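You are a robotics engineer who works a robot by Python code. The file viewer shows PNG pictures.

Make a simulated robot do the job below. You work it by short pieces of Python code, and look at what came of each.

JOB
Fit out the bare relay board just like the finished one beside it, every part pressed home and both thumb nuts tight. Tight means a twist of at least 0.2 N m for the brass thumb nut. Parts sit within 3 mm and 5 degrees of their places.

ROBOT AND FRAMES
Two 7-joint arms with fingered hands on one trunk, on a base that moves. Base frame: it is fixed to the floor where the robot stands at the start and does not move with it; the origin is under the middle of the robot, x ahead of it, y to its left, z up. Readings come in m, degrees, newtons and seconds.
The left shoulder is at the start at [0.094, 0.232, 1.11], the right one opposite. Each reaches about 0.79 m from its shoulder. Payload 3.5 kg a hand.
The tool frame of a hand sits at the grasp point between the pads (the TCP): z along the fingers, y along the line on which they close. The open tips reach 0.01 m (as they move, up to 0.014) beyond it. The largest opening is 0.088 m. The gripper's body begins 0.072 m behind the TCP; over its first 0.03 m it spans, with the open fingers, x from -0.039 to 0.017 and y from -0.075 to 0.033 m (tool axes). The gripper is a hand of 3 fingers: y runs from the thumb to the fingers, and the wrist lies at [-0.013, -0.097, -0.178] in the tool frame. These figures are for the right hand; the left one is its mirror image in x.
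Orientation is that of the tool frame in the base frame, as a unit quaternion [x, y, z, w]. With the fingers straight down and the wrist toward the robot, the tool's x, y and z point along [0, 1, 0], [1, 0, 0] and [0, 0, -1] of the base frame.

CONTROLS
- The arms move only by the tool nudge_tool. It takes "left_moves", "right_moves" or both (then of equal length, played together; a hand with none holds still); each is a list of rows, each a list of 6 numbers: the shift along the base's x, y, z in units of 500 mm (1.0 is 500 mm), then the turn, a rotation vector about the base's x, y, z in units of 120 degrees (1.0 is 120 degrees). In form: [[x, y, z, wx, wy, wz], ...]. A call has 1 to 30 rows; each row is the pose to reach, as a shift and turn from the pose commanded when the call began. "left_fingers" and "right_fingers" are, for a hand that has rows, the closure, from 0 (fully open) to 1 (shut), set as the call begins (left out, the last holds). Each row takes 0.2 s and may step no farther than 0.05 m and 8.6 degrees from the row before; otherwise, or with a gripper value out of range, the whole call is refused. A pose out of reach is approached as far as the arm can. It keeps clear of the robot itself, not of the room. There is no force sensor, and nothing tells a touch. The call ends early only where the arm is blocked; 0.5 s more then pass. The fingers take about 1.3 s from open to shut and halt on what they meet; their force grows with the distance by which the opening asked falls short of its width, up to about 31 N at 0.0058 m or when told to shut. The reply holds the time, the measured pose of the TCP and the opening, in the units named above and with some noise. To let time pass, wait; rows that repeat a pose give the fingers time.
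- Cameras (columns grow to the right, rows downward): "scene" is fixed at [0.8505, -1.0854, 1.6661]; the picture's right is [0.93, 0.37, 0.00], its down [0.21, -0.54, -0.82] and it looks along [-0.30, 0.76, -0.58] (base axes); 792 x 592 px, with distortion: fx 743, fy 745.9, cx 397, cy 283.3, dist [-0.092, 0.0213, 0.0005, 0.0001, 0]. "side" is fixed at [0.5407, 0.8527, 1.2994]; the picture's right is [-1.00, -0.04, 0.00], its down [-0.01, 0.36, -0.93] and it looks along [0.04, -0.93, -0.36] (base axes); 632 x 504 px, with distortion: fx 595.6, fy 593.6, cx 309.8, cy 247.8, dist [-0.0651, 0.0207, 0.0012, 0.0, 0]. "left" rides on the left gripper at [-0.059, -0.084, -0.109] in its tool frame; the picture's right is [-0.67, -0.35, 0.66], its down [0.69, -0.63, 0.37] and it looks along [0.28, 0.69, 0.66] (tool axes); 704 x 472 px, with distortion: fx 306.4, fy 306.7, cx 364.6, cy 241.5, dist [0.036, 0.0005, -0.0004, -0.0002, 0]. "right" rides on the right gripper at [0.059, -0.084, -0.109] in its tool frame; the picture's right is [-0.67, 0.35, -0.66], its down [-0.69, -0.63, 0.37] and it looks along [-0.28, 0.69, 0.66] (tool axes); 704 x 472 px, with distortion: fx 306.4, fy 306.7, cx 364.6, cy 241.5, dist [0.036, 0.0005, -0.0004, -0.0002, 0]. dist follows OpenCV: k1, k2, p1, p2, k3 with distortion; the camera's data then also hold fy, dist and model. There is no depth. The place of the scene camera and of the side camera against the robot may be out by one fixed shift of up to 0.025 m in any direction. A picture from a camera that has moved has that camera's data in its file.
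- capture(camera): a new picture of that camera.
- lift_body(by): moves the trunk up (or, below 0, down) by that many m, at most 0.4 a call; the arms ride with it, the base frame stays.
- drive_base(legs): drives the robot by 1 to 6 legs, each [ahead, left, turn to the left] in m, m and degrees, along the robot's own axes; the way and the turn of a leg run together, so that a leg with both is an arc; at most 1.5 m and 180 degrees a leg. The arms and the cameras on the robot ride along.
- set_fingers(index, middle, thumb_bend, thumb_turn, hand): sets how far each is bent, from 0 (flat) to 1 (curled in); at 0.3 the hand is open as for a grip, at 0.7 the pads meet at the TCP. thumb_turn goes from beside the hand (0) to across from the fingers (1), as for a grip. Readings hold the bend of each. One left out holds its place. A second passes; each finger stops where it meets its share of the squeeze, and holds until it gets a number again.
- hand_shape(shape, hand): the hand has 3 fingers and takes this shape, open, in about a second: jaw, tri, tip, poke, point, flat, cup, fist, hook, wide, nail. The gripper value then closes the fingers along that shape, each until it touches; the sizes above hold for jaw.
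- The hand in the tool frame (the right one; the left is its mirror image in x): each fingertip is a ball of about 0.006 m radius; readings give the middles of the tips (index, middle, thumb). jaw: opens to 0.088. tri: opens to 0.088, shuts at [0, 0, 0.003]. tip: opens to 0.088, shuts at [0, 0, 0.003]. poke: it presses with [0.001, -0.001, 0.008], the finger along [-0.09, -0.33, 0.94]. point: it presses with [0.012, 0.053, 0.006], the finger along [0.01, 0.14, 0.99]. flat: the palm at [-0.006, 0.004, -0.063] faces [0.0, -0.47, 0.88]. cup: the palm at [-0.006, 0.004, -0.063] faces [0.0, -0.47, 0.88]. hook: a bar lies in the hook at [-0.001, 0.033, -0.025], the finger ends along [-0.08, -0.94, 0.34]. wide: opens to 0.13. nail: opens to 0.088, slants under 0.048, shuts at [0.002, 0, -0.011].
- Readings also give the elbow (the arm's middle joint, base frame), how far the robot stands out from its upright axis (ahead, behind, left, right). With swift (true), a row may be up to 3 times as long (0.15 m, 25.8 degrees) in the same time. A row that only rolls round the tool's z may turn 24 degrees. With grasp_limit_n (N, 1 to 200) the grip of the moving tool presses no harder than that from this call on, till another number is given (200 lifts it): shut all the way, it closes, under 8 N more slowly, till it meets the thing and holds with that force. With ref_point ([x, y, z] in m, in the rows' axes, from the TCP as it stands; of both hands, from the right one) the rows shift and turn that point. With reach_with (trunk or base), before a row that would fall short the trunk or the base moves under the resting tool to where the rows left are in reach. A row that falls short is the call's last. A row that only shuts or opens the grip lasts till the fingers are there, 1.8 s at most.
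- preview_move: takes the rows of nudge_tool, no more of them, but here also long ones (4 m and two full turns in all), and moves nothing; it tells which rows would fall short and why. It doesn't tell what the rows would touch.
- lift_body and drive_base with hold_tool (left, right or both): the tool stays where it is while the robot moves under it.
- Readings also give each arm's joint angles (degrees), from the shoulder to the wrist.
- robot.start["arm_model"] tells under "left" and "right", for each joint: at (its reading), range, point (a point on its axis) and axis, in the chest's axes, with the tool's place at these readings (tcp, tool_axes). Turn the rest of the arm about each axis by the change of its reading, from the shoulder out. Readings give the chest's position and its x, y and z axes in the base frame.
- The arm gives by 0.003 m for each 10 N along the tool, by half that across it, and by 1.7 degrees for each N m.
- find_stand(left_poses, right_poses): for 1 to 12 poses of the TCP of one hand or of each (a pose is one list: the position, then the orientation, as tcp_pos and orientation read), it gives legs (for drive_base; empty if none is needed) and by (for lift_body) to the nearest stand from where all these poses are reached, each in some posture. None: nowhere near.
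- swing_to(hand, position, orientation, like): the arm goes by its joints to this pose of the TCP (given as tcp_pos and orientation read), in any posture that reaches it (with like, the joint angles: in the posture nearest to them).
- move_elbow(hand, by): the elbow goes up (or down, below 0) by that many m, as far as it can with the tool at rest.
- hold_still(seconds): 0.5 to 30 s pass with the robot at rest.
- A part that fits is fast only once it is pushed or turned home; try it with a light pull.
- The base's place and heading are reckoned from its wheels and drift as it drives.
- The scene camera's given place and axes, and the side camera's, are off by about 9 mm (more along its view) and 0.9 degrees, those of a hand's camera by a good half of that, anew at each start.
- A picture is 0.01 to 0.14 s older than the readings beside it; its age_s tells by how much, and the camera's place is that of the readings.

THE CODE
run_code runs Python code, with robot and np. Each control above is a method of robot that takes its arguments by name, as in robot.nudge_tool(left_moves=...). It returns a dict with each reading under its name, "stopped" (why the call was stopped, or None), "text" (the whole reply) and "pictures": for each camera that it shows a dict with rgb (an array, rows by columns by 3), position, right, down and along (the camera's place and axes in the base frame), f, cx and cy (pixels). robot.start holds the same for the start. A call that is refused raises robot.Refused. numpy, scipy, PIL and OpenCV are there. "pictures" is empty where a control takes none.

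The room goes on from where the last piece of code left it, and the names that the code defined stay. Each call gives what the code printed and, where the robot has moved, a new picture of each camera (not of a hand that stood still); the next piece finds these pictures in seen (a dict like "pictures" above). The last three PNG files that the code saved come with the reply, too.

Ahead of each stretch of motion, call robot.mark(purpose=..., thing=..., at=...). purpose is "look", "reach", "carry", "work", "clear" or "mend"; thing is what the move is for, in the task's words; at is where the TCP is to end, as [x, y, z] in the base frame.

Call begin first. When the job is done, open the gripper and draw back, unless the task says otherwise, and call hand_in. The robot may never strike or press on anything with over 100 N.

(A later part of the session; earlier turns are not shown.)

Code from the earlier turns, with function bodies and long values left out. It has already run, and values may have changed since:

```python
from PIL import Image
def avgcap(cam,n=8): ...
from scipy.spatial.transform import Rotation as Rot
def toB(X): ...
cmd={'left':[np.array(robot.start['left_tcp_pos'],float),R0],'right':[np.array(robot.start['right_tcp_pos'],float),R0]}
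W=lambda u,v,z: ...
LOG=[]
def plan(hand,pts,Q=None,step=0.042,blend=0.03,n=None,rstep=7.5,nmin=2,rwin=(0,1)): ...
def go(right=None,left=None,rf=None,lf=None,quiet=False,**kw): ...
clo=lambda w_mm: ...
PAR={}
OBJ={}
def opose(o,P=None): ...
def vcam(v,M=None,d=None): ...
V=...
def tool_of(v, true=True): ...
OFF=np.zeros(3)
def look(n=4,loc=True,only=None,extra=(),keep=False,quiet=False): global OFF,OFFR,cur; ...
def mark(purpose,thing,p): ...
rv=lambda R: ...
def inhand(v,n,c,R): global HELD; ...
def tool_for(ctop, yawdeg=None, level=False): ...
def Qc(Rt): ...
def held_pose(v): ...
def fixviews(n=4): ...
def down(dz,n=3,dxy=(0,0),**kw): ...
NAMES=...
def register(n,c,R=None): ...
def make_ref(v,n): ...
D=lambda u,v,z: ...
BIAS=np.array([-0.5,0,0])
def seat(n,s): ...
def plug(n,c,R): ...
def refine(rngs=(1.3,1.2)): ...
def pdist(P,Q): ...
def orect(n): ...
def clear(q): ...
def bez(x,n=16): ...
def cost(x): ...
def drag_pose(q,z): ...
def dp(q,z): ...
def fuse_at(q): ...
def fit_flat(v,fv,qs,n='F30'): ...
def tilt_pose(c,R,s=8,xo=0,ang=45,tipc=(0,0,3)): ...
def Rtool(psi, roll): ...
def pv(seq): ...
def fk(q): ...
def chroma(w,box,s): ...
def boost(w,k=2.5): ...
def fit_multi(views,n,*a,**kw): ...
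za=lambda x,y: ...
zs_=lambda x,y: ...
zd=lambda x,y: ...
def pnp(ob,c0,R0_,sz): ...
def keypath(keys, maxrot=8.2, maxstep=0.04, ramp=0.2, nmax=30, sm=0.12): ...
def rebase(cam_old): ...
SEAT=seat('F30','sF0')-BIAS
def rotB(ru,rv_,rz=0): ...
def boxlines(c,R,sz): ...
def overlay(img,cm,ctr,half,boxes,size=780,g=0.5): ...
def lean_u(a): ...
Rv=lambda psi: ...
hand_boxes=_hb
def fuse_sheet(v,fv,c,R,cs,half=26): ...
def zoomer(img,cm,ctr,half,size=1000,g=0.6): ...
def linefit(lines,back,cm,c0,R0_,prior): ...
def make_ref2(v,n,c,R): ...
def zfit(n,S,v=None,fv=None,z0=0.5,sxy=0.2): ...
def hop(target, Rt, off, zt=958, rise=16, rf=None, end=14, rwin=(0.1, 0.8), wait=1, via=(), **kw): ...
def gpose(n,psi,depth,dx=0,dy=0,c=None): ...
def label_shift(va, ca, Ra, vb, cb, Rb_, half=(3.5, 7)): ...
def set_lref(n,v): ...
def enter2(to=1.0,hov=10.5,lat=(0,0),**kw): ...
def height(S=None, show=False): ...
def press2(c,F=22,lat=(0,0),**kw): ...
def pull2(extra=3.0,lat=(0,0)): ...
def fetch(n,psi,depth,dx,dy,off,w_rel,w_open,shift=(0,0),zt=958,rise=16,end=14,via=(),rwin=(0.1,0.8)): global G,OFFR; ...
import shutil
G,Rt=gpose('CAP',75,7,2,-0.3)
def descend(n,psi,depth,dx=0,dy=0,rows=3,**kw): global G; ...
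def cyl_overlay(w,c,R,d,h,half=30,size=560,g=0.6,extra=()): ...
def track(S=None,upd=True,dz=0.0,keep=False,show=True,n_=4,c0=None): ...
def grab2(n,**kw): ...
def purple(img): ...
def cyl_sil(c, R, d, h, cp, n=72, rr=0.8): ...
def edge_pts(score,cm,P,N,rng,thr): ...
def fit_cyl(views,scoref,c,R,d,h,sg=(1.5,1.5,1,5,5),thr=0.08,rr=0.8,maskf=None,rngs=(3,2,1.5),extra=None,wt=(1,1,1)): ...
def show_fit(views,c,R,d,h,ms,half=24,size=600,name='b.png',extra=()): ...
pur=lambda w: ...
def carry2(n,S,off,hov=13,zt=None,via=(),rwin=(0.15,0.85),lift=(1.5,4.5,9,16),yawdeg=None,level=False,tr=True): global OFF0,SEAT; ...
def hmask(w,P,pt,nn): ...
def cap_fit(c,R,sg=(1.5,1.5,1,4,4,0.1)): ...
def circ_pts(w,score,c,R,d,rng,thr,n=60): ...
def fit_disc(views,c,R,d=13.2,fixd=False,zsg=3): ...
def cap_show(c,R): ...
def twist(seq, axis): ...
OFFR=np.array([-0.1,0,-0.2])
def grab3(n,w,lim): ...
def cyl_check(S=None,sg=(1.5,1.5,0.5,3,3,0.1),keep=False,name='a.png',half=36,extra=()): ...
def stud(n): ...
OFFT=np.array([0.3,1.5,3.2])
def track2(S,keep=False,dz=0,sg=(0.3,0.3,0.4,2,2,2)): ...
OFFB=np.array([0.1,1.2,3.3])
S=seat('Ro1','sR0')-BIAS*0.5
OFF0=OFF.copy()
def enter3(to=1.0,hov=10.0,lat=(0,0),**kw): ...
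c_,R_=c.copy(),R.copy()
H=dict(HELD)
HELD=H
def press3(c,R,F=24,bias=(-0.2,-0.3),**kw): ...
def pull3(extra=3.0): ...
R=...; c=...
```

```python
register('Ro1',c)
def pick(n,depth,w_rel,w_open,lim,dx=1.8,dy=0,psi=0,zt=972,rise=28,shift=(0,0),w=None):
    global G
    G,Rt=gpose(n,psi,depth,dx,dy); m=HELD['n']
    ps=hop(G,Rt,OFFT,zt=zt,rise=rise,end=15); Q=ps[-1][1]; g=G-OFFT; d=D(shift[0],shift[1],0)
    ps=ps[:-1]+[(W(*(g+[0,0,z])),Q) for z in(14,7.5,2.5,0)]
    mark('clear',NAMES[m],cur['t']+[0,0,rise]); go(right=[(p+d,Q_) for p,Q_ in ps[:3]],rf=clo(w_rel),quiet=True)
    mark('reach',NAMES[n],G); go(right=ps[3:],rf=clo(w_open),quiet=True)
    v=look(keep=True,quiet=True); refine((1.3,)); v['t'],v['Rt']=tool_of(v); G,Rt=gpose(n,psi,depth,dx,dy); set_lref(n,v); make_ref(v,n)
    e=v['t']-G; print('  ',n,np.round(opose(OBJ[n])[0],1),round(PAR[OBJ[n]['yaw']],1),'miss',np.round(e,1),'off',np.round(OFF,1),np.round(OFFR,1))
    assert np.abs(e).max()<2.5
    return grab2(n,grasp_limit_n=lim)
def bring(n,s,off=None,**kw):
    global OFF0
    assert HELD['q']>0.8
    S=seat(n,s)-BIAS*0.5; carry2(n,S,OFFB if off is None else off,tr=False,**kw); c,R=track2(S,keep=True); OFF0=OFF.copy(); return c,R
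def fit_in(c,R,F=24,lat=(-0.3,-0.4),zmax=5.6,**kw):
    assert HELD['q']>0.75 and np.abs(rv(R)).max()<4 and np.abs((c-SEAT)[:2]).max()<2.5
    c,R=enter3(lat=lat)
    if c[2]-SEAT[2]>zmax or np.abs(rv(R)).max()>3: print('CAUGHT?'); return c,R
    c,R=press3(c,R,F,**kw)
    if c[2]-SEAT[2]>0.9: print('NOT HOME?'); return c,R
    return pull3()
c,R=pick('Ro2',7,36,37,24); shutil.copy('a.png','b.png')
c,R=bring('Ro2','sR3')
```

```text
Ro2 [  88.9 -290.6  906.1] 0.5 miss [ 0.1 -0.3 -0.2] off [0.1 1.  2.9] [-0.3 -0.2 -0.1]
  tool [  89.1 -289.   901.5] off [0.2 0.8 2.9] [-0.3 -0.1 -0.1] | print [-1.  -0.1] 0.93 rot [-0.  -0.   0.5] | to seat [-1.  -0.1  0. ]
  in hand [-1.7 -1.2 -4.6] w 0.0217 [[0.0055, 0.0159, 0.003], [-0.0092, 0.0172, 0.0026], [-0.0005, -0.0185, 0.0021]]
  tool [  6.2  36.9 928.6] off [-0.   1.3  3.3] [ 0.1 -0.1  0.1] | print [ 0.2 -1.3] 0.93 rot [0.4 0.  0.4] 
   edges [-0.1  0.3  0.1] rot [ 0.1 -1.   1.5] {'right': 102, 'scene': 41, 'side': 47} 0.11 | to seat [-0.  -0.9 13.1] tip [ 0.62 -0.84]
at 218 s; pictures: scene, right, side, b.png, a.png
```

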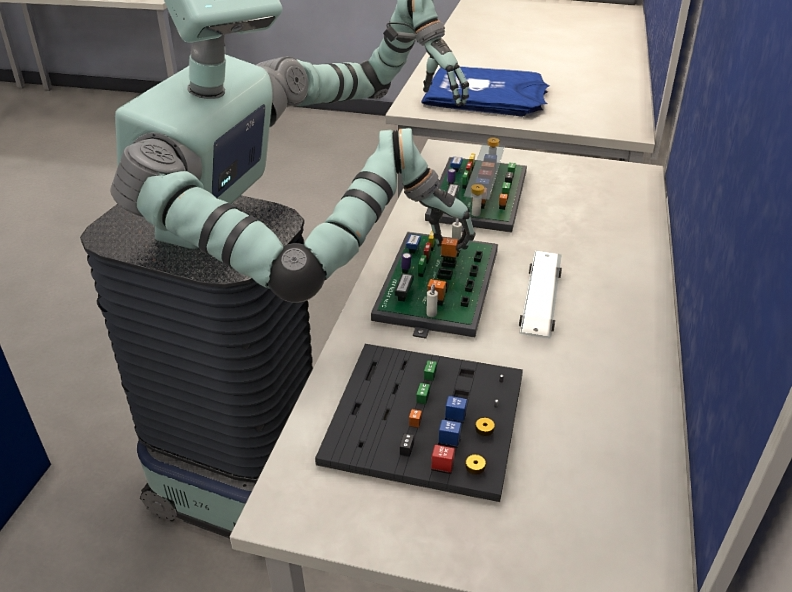

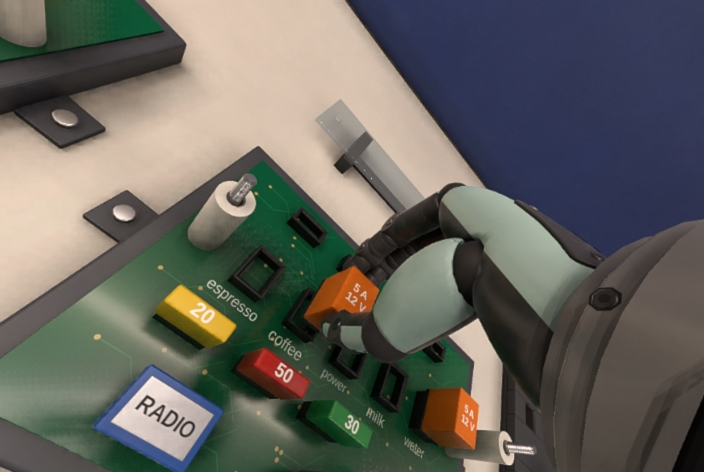

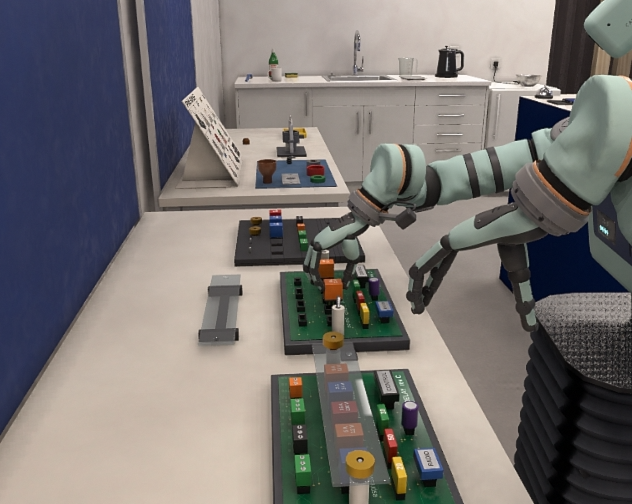

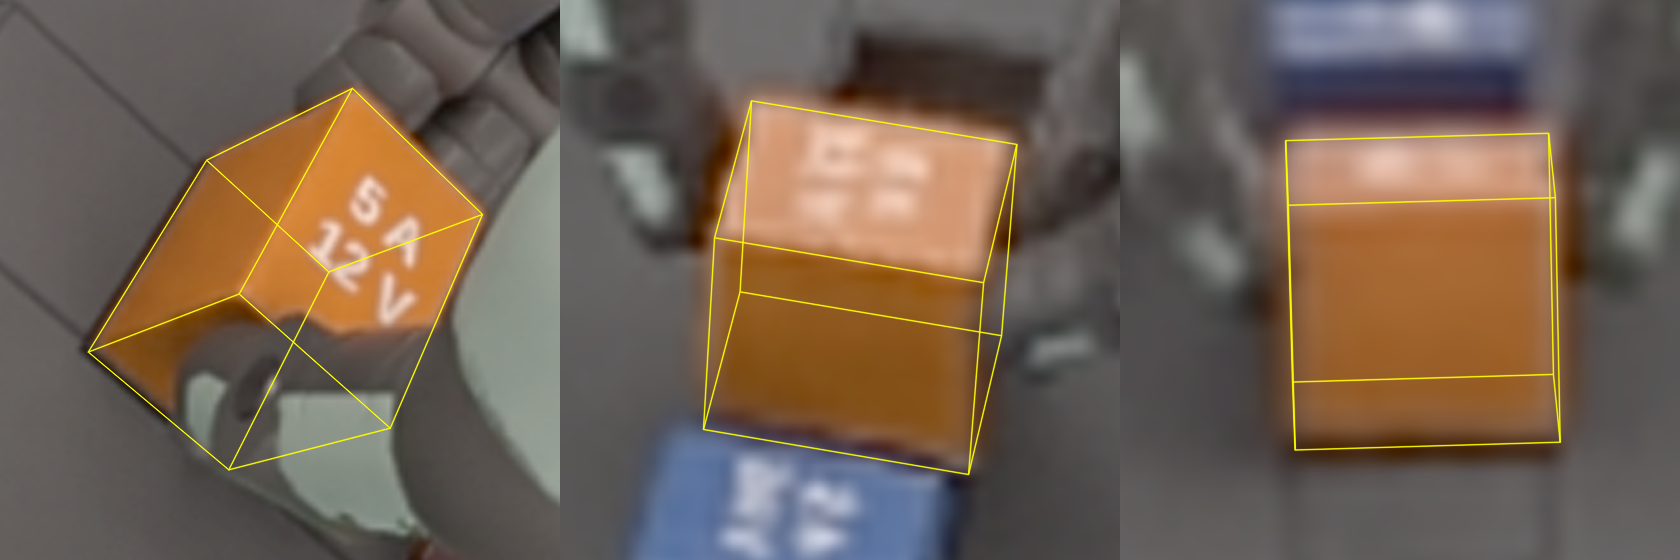

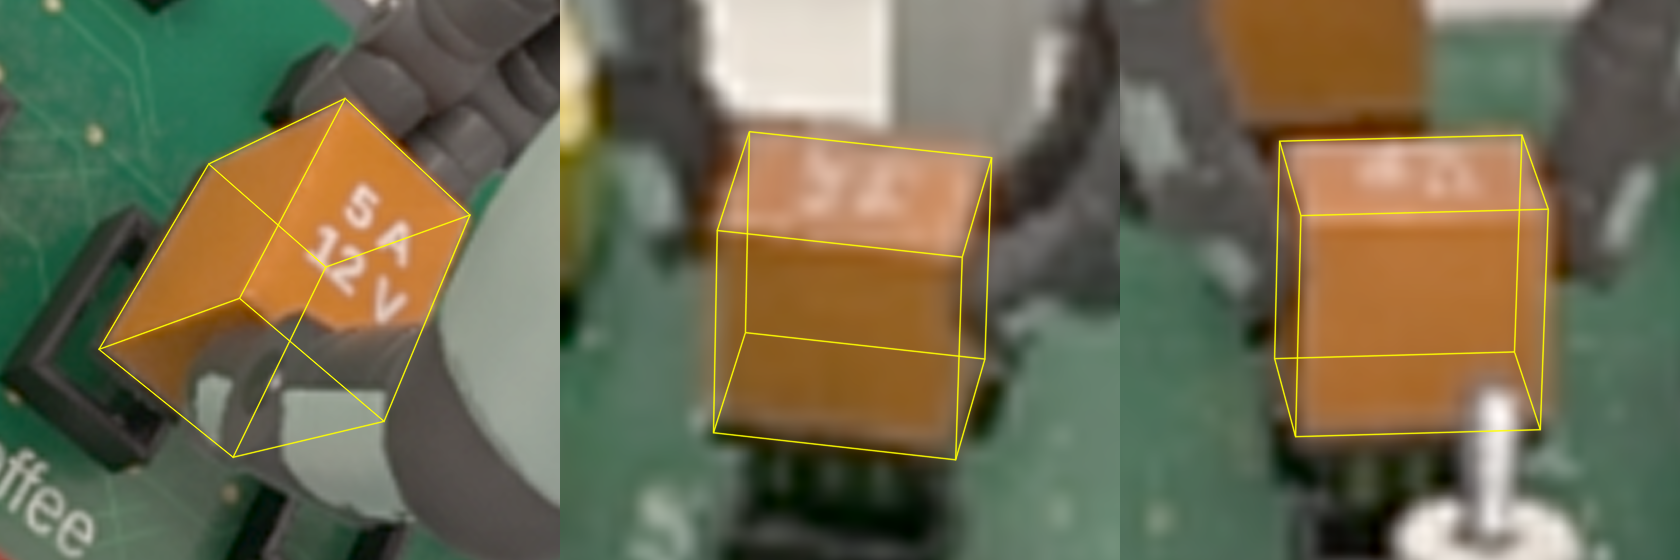

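```python
c,R=fit_in(c,R)
```

```text
tool [  6.4  38.3 919.2] off [0.4 2.2 6.1] [-0.2 -0.1  0.1] | print [-0.2  0. ] 0.92 rot [-0.2 -0.   0.1] 
   edges [-0.2  0.3  0.4] rot [-1.  -0.7 -0.8] {'right': 101, 'scene': 41, 'side': 48} 0.09 | to seat [-0.3  0.8  4.9] tip [0.18 0.1 ]
  push ~9 N
  tool [  6.5  37.7 913.6] off [ 0.4  2.5 10.7] [-0.1 -0.3  0.2] | print [0.1 0.1] 0.92 rot [-0.9 -0.9 -0.7] 
   edges [ 0.1  0.  -0. ] rot [-0.3 -0.2 -0.6] {'right': 96, 'scene': 41, 'side': 53} 0.09 | to seat [-0.   0.3  0.1] tip [0.09 0.1 ]
  lat [ 0.  -0.9] push ~25 N
  tool [  6.6  37.4 915.3] off [0.3 1.5 2. ] [-0.2  0.1  0.3] | print [ 0.1 -0.1] 0.92 rot [-0.3  0.3 -0.6] 
   edges [-0.1  0.2  0.2] rot [ 0.1 -0.1 -1. ] {'right': 100, 'scene': 40, 'side': 46} 0.1 | to seat [0.1 0.1 0.1] tip [0.21 0.13]
  pull ~4 N, part rose 0.0
at 222 s; pictures: scene, right, side, a.png
```

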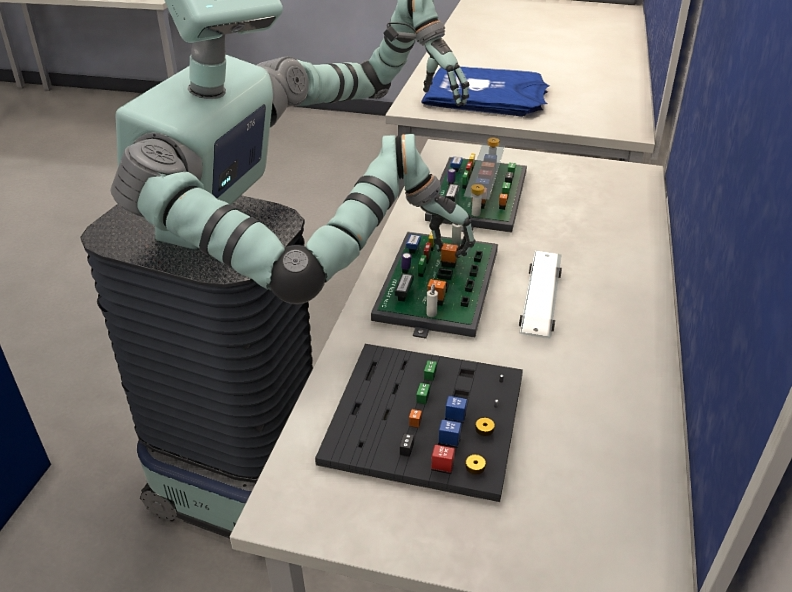

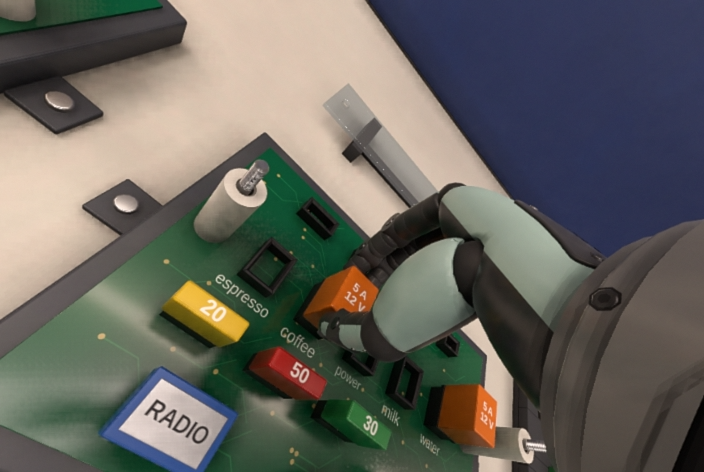

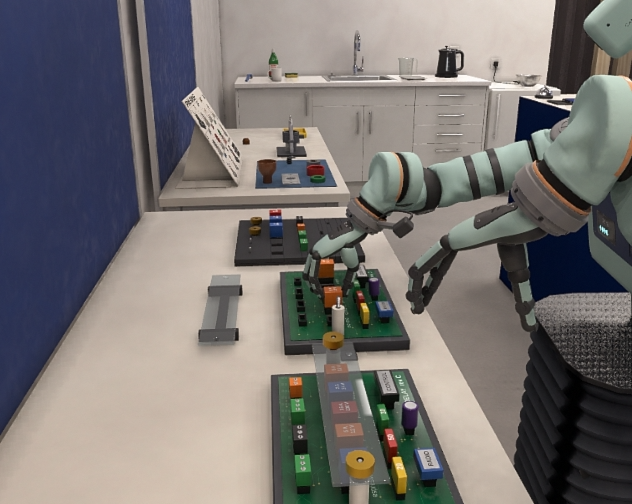

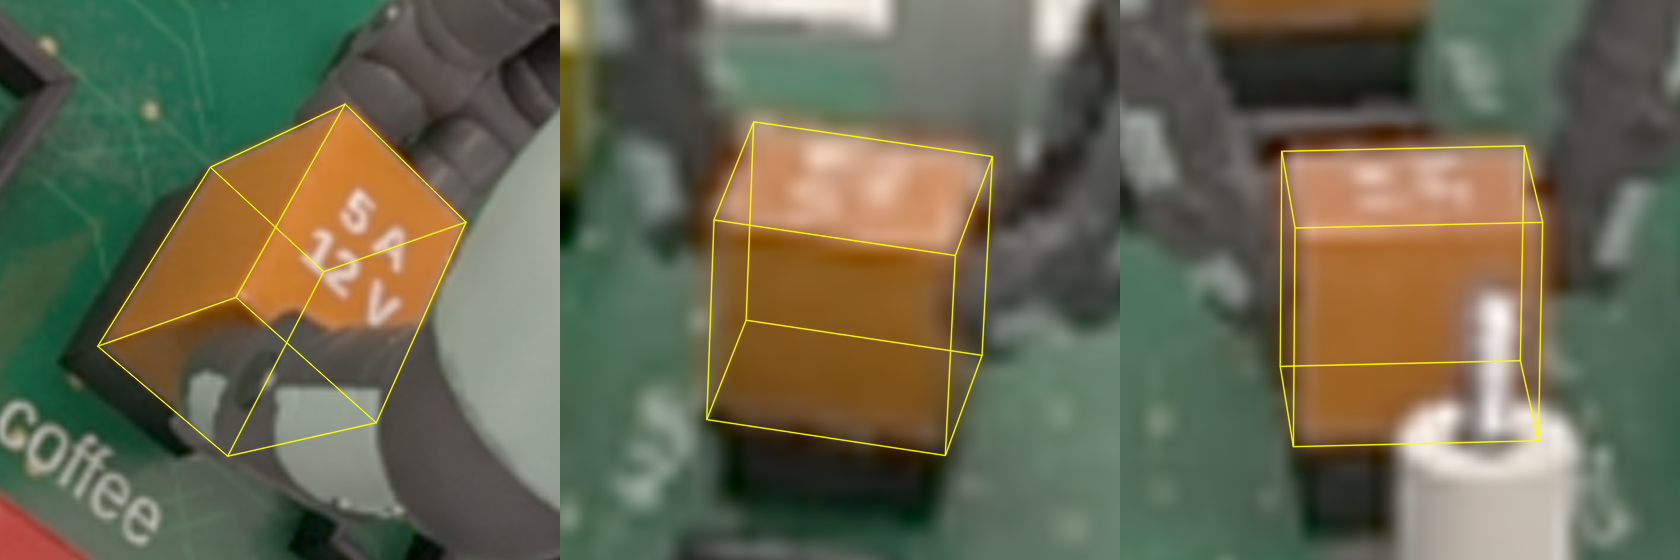

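```python
register('Ro2',c); OFFT=np.array([0.2,1.2,3.0])
c,R=pick('Rb1',7,36,37,24,zt=966,rise=20); shutil.copy('a.png','b.png')
c,R=bring('Rb1','sR4')
```

```text
Rb1 [  89.  -338.8  906.1] 0.6 miss [0.5 0.2 0.3] off [0.7 1.2 3.1] [0.2 0.  0. ]
  tool [  88.5 -337.5  901.8] off [0.2 0.6 2.7] [0.3 0.  0.1] | print [-0.5 -0.5] 0.97 rot [-0.  -0.   0.6] | to seat [-0.5 -0.5  0. ]
  in hand [-1.7  0.  -4.3] w 0.0228 [[0.0044, 0.0181, 0.003], [-0.0098, 0.0181, 0.0036], [0.0001, -0.0167, 0.0014]]
  tool [  5.   75.9 927.3] off [0.1 1.5 2. ] [-0.1 -0.3  0.1] | print [-0.3  0. ] 0.97 rot [-0.8 -0.2  0.2] 
   edges [-0.3  0.1  0.3] rot [-0.2 -1.9 -0.7] {'right': 101, 'scene': 29, 'side': 39} 0.14 | to seat [-0.6  0.4 12. ] tip [0.65 0.32]
at 233 s; pictures: scene, right, side, b.png, a.png
```

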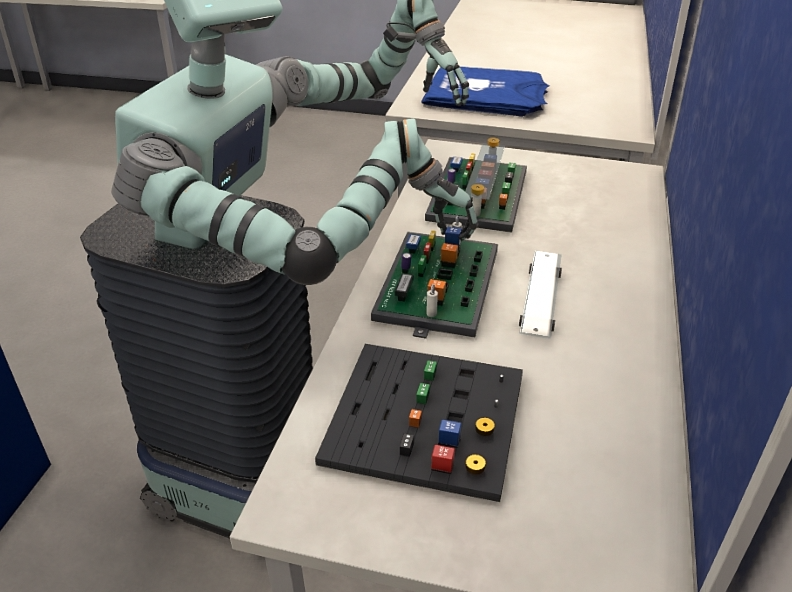

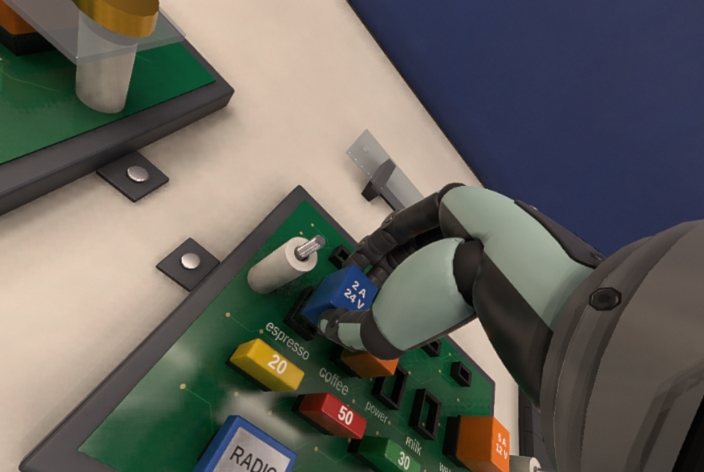

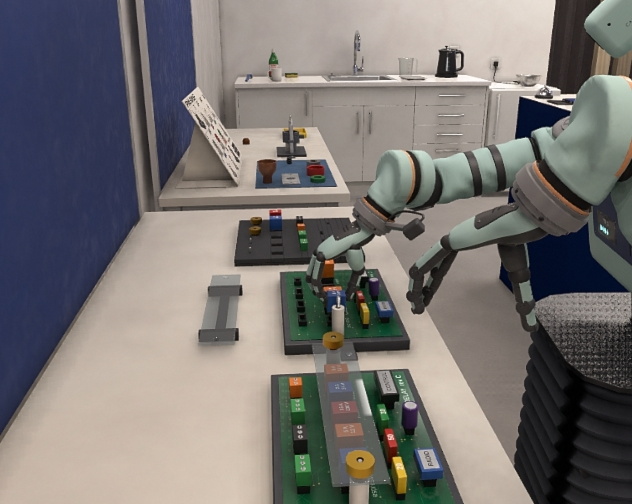

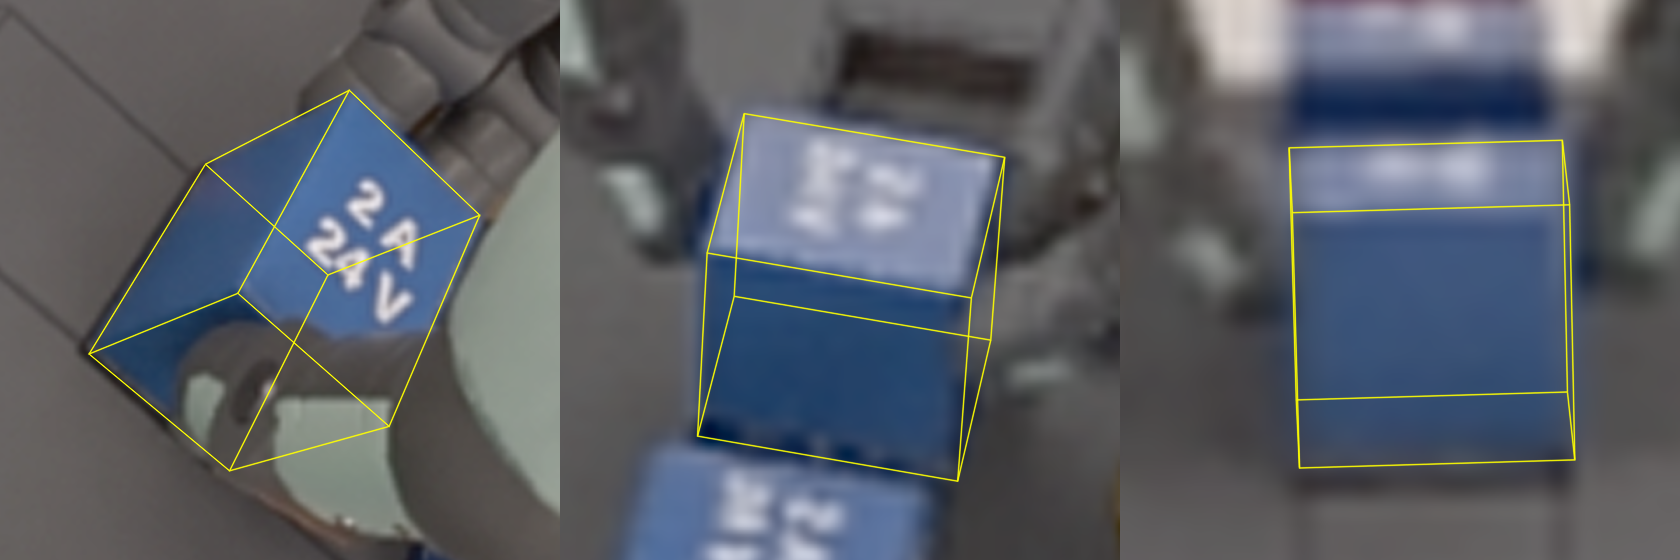

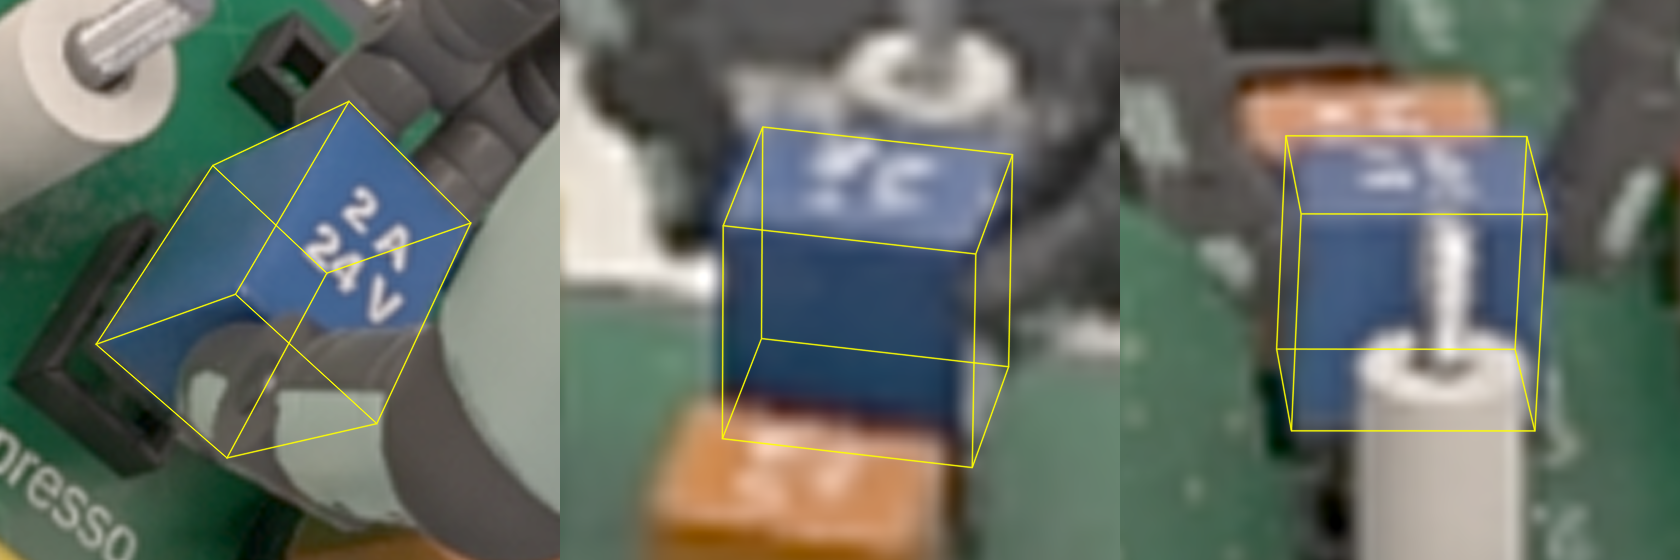

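```python
R=Rot.from_rotvec(np.radians([-0.4,-1.0,-0.2])).as_matrix(); q=HELD['q']; inhand(cur,'Rb1',c+[0.1,0,0],R); HELD['q']=q; OFF0=OFF0+[0,0,0.5]
c,R=fit_in(c,R)
```

```text
tool [  5.3  75.1 919.4] off [0.2 1.5 5.5] [ 0.  -0.4 -0.2] | print [-0.1 -0.2] 0.98 rot [ 0.1 -0.  -0.2] 
   edges [-0.1  0.   0.3] rot [ 0.8 -1.2  0.6] {'right': 103, 'scene': 27, 'side': 36} 0.12 | to seat [-0.3 -0.6  4.9] tip [ 0.51 -0.08]
  push ~10 N
  tool [  5.5  75.4 913.6] off [0.4 1.6 9.7] [ 0.1 -0.5 -0.2] | print [0.  0.3] 0.97 rot [ 0.8 -1.3  0.5] 
   edges [-0.2 -0.1  0.2] rot [ 0.3 -1.4  0.7] {'right': 94, 'scene': 26, 'side': 28} 0.14 | to seat [-0.4 -0.1  0.2] tip [0.61 0.12]
  lat [0.  0.2] push ~24 N
  tool [  5.6  74.9 915.4] off [0.3 1.1 1.2] [ 0.  -0.2 -0.2] | print [0.1 0.1] 0.98 rot [ 0.2 -1.1  0.7] 
   edges [-0.2 -0.1 -0.1] rot [ 0.8 -1.9  0.9] {'right': 93, 'scene': 27, 'side': 29} 0.12 | to seat [-0.3 -0.5  0. ] tip [0.93 0.03]
  pull ~4 N, part rose -0.2
at 237 s; pictures: scene, right, side, a.png
```

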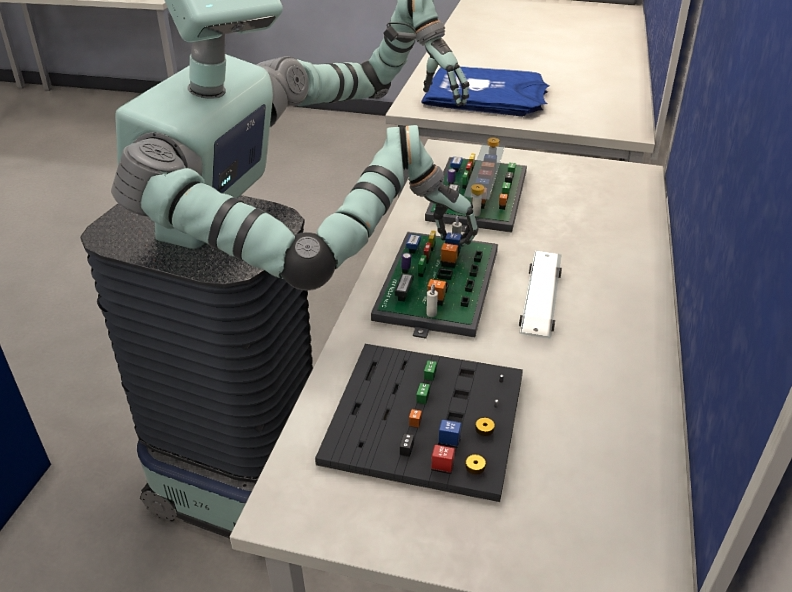

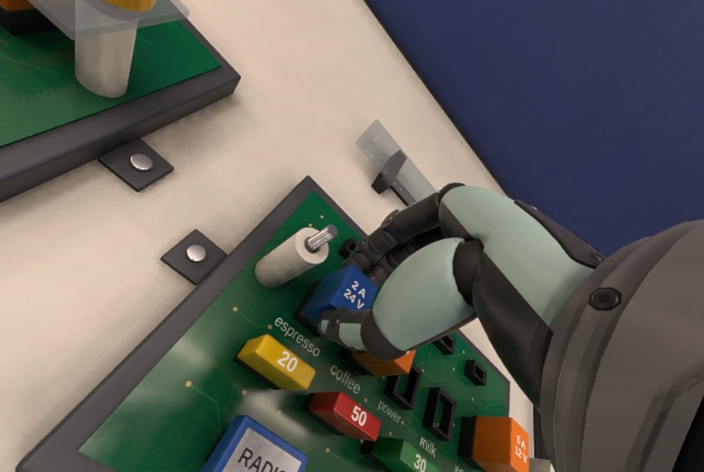

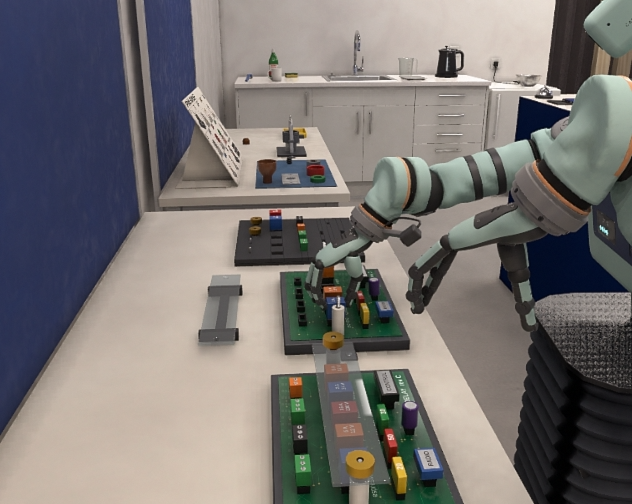

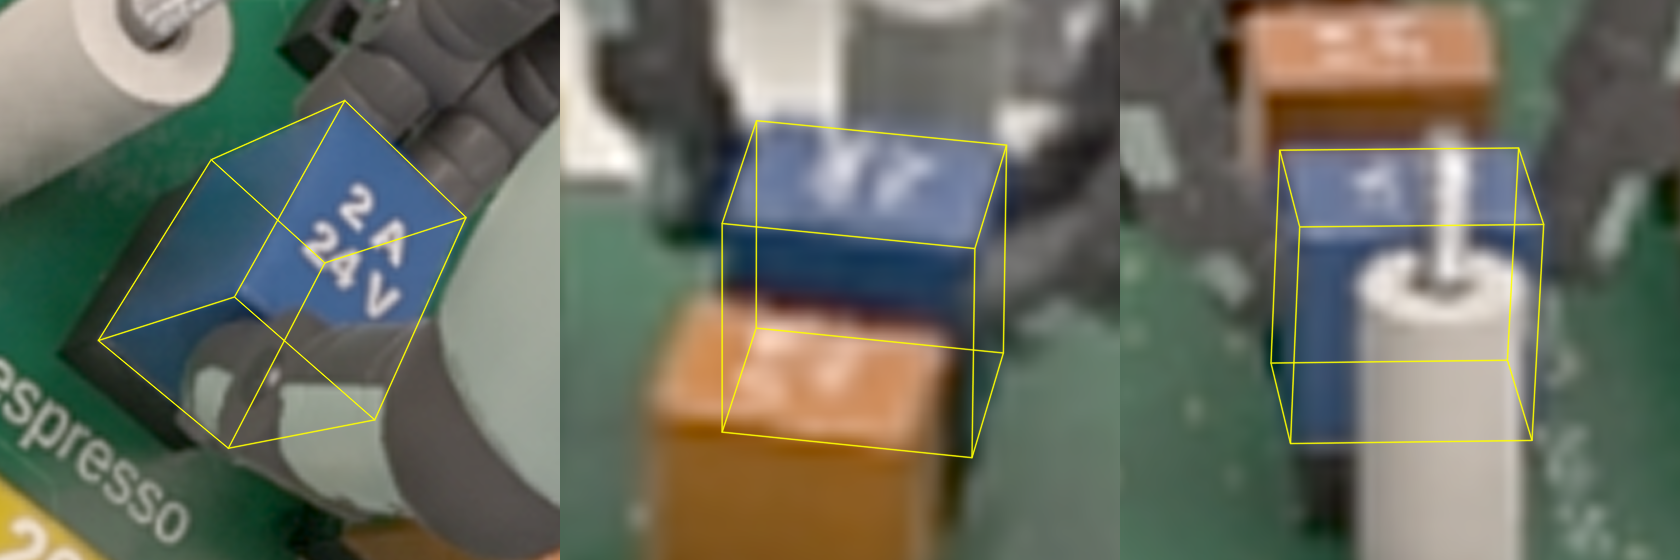

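```python
register('Rb1',c)
def bring(n,s,off=None,k=0.55,bias=(0,0.7,0),**kw):
    global OFF0
    assert HELD['q']>0.8
    S=seat(n,s)-BIAS*0.5; carry2(n,S,OFFB if off is None else off,tr=False,**kw); H=HELD['R'].copy(); c,R=track2(S,keep=True); OFF0=OFF.copy()
    Rp=cur['Rt']@H; R=Rot.from_rotvec(np.radians(rv(Rp)+k*(rv(R)+bias-rv(Rp)))).as_matrix(); q=HELD['q']; inhand(cur,n,c,R); HELD['q']=q; print('   used rot',np.round(rv(R),1))
    return c,R
c,R=pick('Rb2',7,36,37,24,zt=966,rise=20); shutil.copy('a.png','b.png')
c,R=bring('Rb2','sR1')
```

```text
Rb2 [  89.9 -386.4  905.9] 0.5 miss [-1.1 -0.9 -0.6] off [-0.1  0.5  2.2] [ 0.2  0.2 -0. ]
  tool [  90.7 -384.2  902.4] off [0.7 0.9 3.3] [ 0.2  0.2 -0. ] | print [-0.7  0.2] 0.95 rot [-0.  -0.   0.5] | to seat [-0.7  0.2  0. ]
  in hand [-1.9 -1.5 -3.5] w 0.0224 [[0.005, 0.0177, 0.0046], [-0.0099, 0.0171, 0.0041], [0.0002, -0.0209, 0.0031]]
  tool [  7.2 -40.2 928.6] off [-0.3  2.   2.7] [-0.1 -0.1 -0.1] | print [ 3. -3.] 0.12 rot [-0.5 -0.6  0.1] 
   edges [ 0.8 -1.5  0.3] rot [-0.  -0.2 -3.1] {'right': 25, 'scene': 22, 'side': 32} 0.17 | to seat [ 3.3 -3.6 12.7] tip [ 3.4  -3.67]
   used rot [-0.2  0.  -1.6]
at 248 s; pictures: scene, right, side, b.png, a.png
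```

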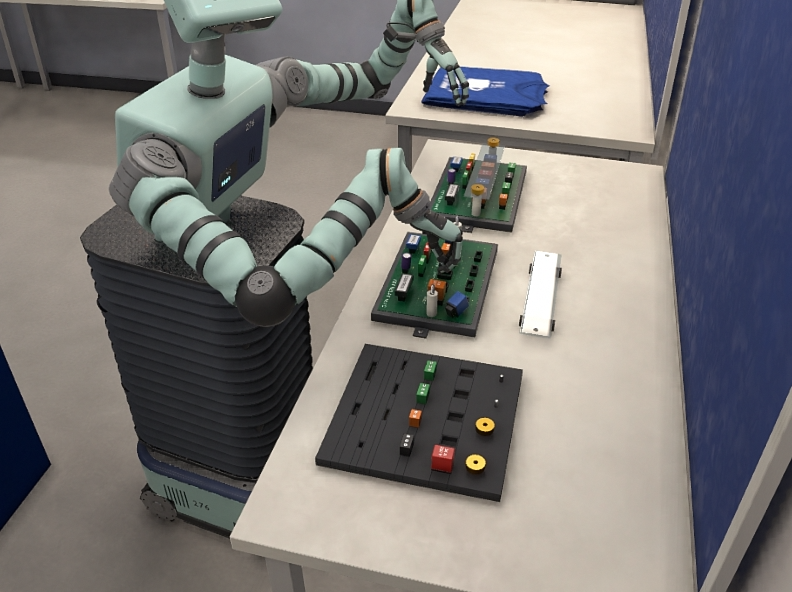

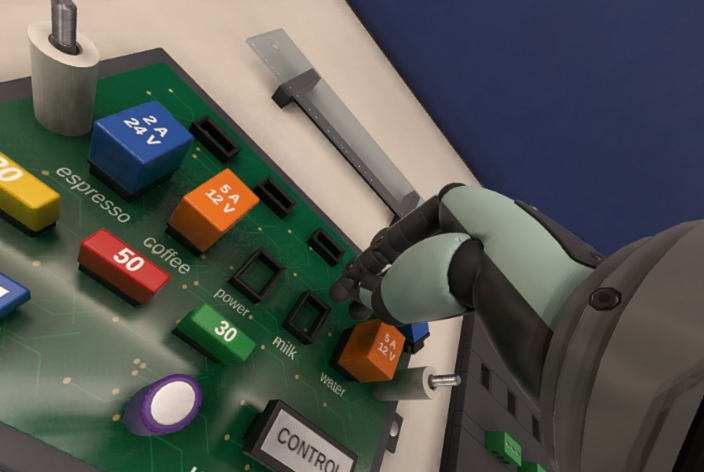

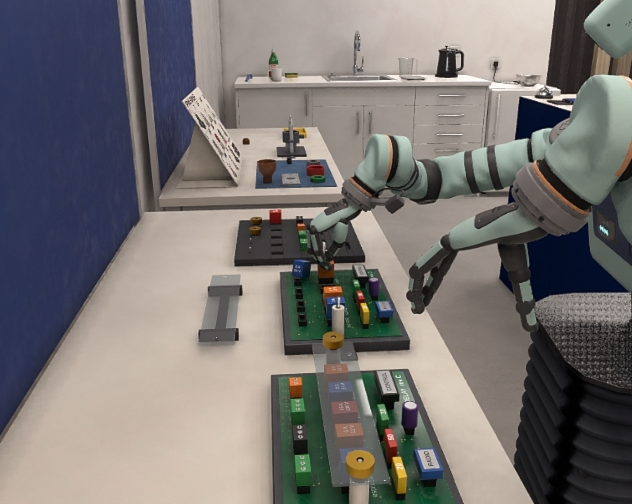

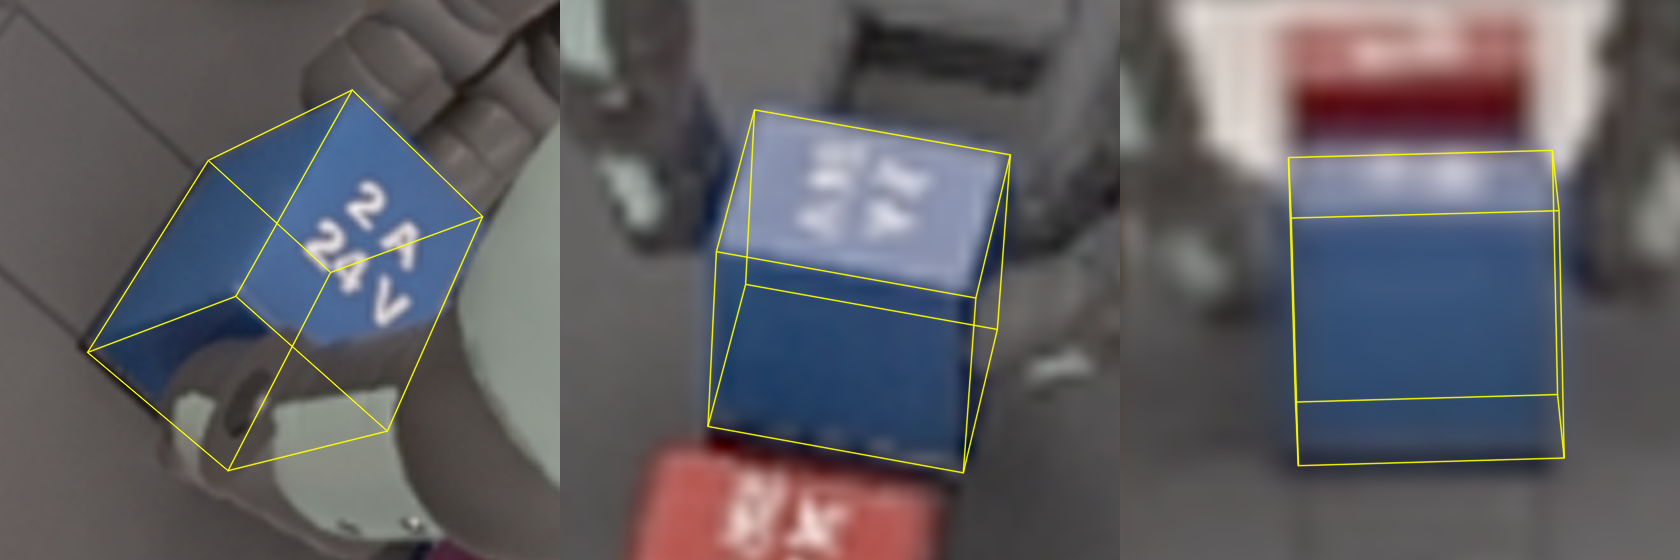

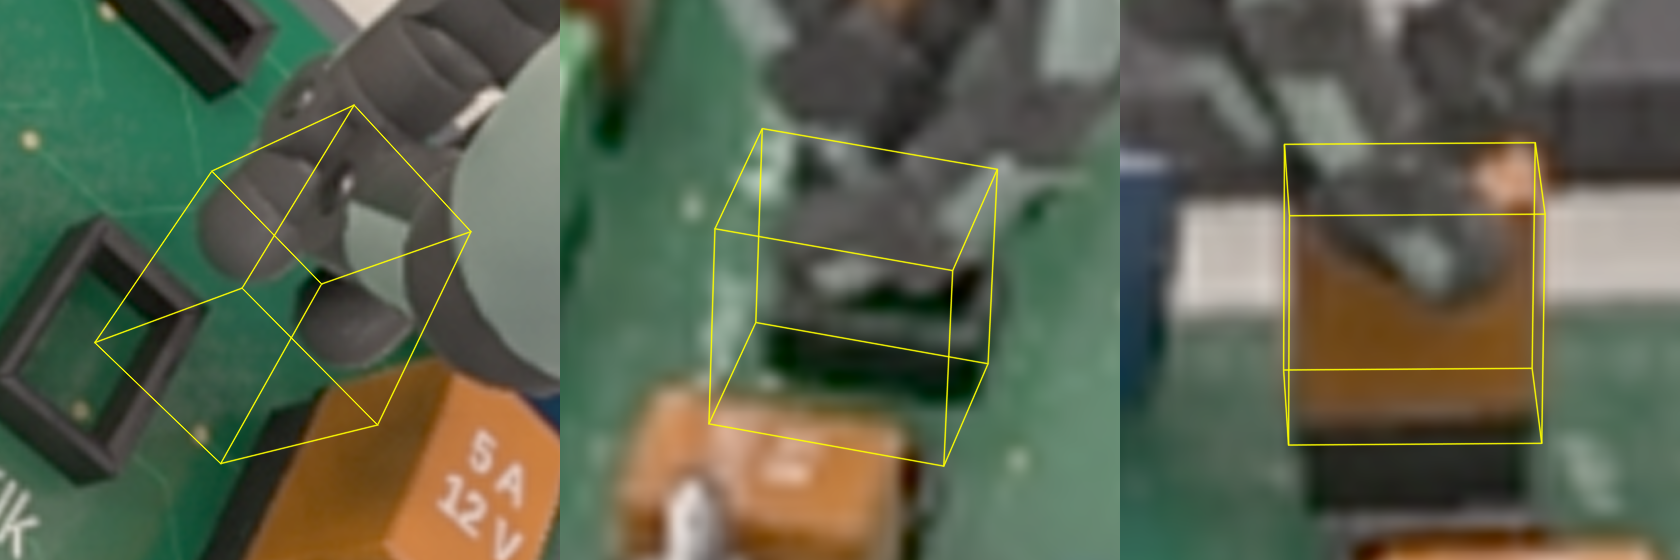

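```python
V.pop()
fv=fixviews(24); ctr=np.array([55,-100,893.])
pl=avgcap('left',16)
ims=[overlay(w['rgb'],vcam(w),ctr,45,[],size=640,g=0.6)[0] for w in [cur]+fv]
Image.fromarray(np.hstack(ims)).save('b.png'); Image.fromarray(pl['rgb']).save('c.png')
for L in LOG[-3:]:
    r=L['r']; print(round(r['time_s'],1),np.round(toB(L['cmd'][0])[0]*1000,1),(np.array(r['right_fingertips'])*1000).round(1).tolist(),r['right_bend'],r['stopped'],r['right_joint angles'],r['chest position'])
print(LOG[-1]['r']['text'][:300])
```

```text
242.9 [  88.9 -386.1  899.1] [[4.2, 25.0, 3.0], [-9.2, 24.1, 4.0], [-0.3, -24.8, 2.6]] [0.54, 0.53, 0.53, 1.0] None [60.6, 54.2, -16.9, 65.0, 82.0, -85.2, 24.6] [0.036, 0.0006, 1.095]
243.8 [  90.  -385.2  899.1] [[5.0, 17.7, 4.6], [-9.9, 17.1, 4.1], [0.2, -20.9, 3.1]] [0.59, 0.59, 0.58, 1.0] None [61.0, 54.0, -17.1, 64.7, 81.8, -85.2, 24.6] [0.0361, 0.0006, 1.095]
247.9 [  7.6 -42.2 925.9] [[5.6, -2.2, 1.2], [-10.1, -1.0, 2.5], [-2.1, 7.2, -1.6]] [0.73, 0.72, 0.73, 1.0] None [73.5, 38.2, -44.3, 107.1, 80.7, -117.5, 99.1] [0.0353, 0.0006, 1.0954]
time_s: 247.9
left_tcp_pos: [0.418, 0.3632, 1.0618]
left_orientation: [0.843, 0.538, 0.001, 0.003]
left_grip_width: 0.0878
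left_shape: jaw
left_bend: [0.3, 0.3, 0.3, 0.97]
left_fingertips: [[-0.0052, 0.0497, 0.0021], [0.0081, 0.0493, 0.0022], [0.0001, -0.0504, 0.0005]]
left_joint angles: [33.6, 69.3
at 248 s; pictures: b.png, c.png
```

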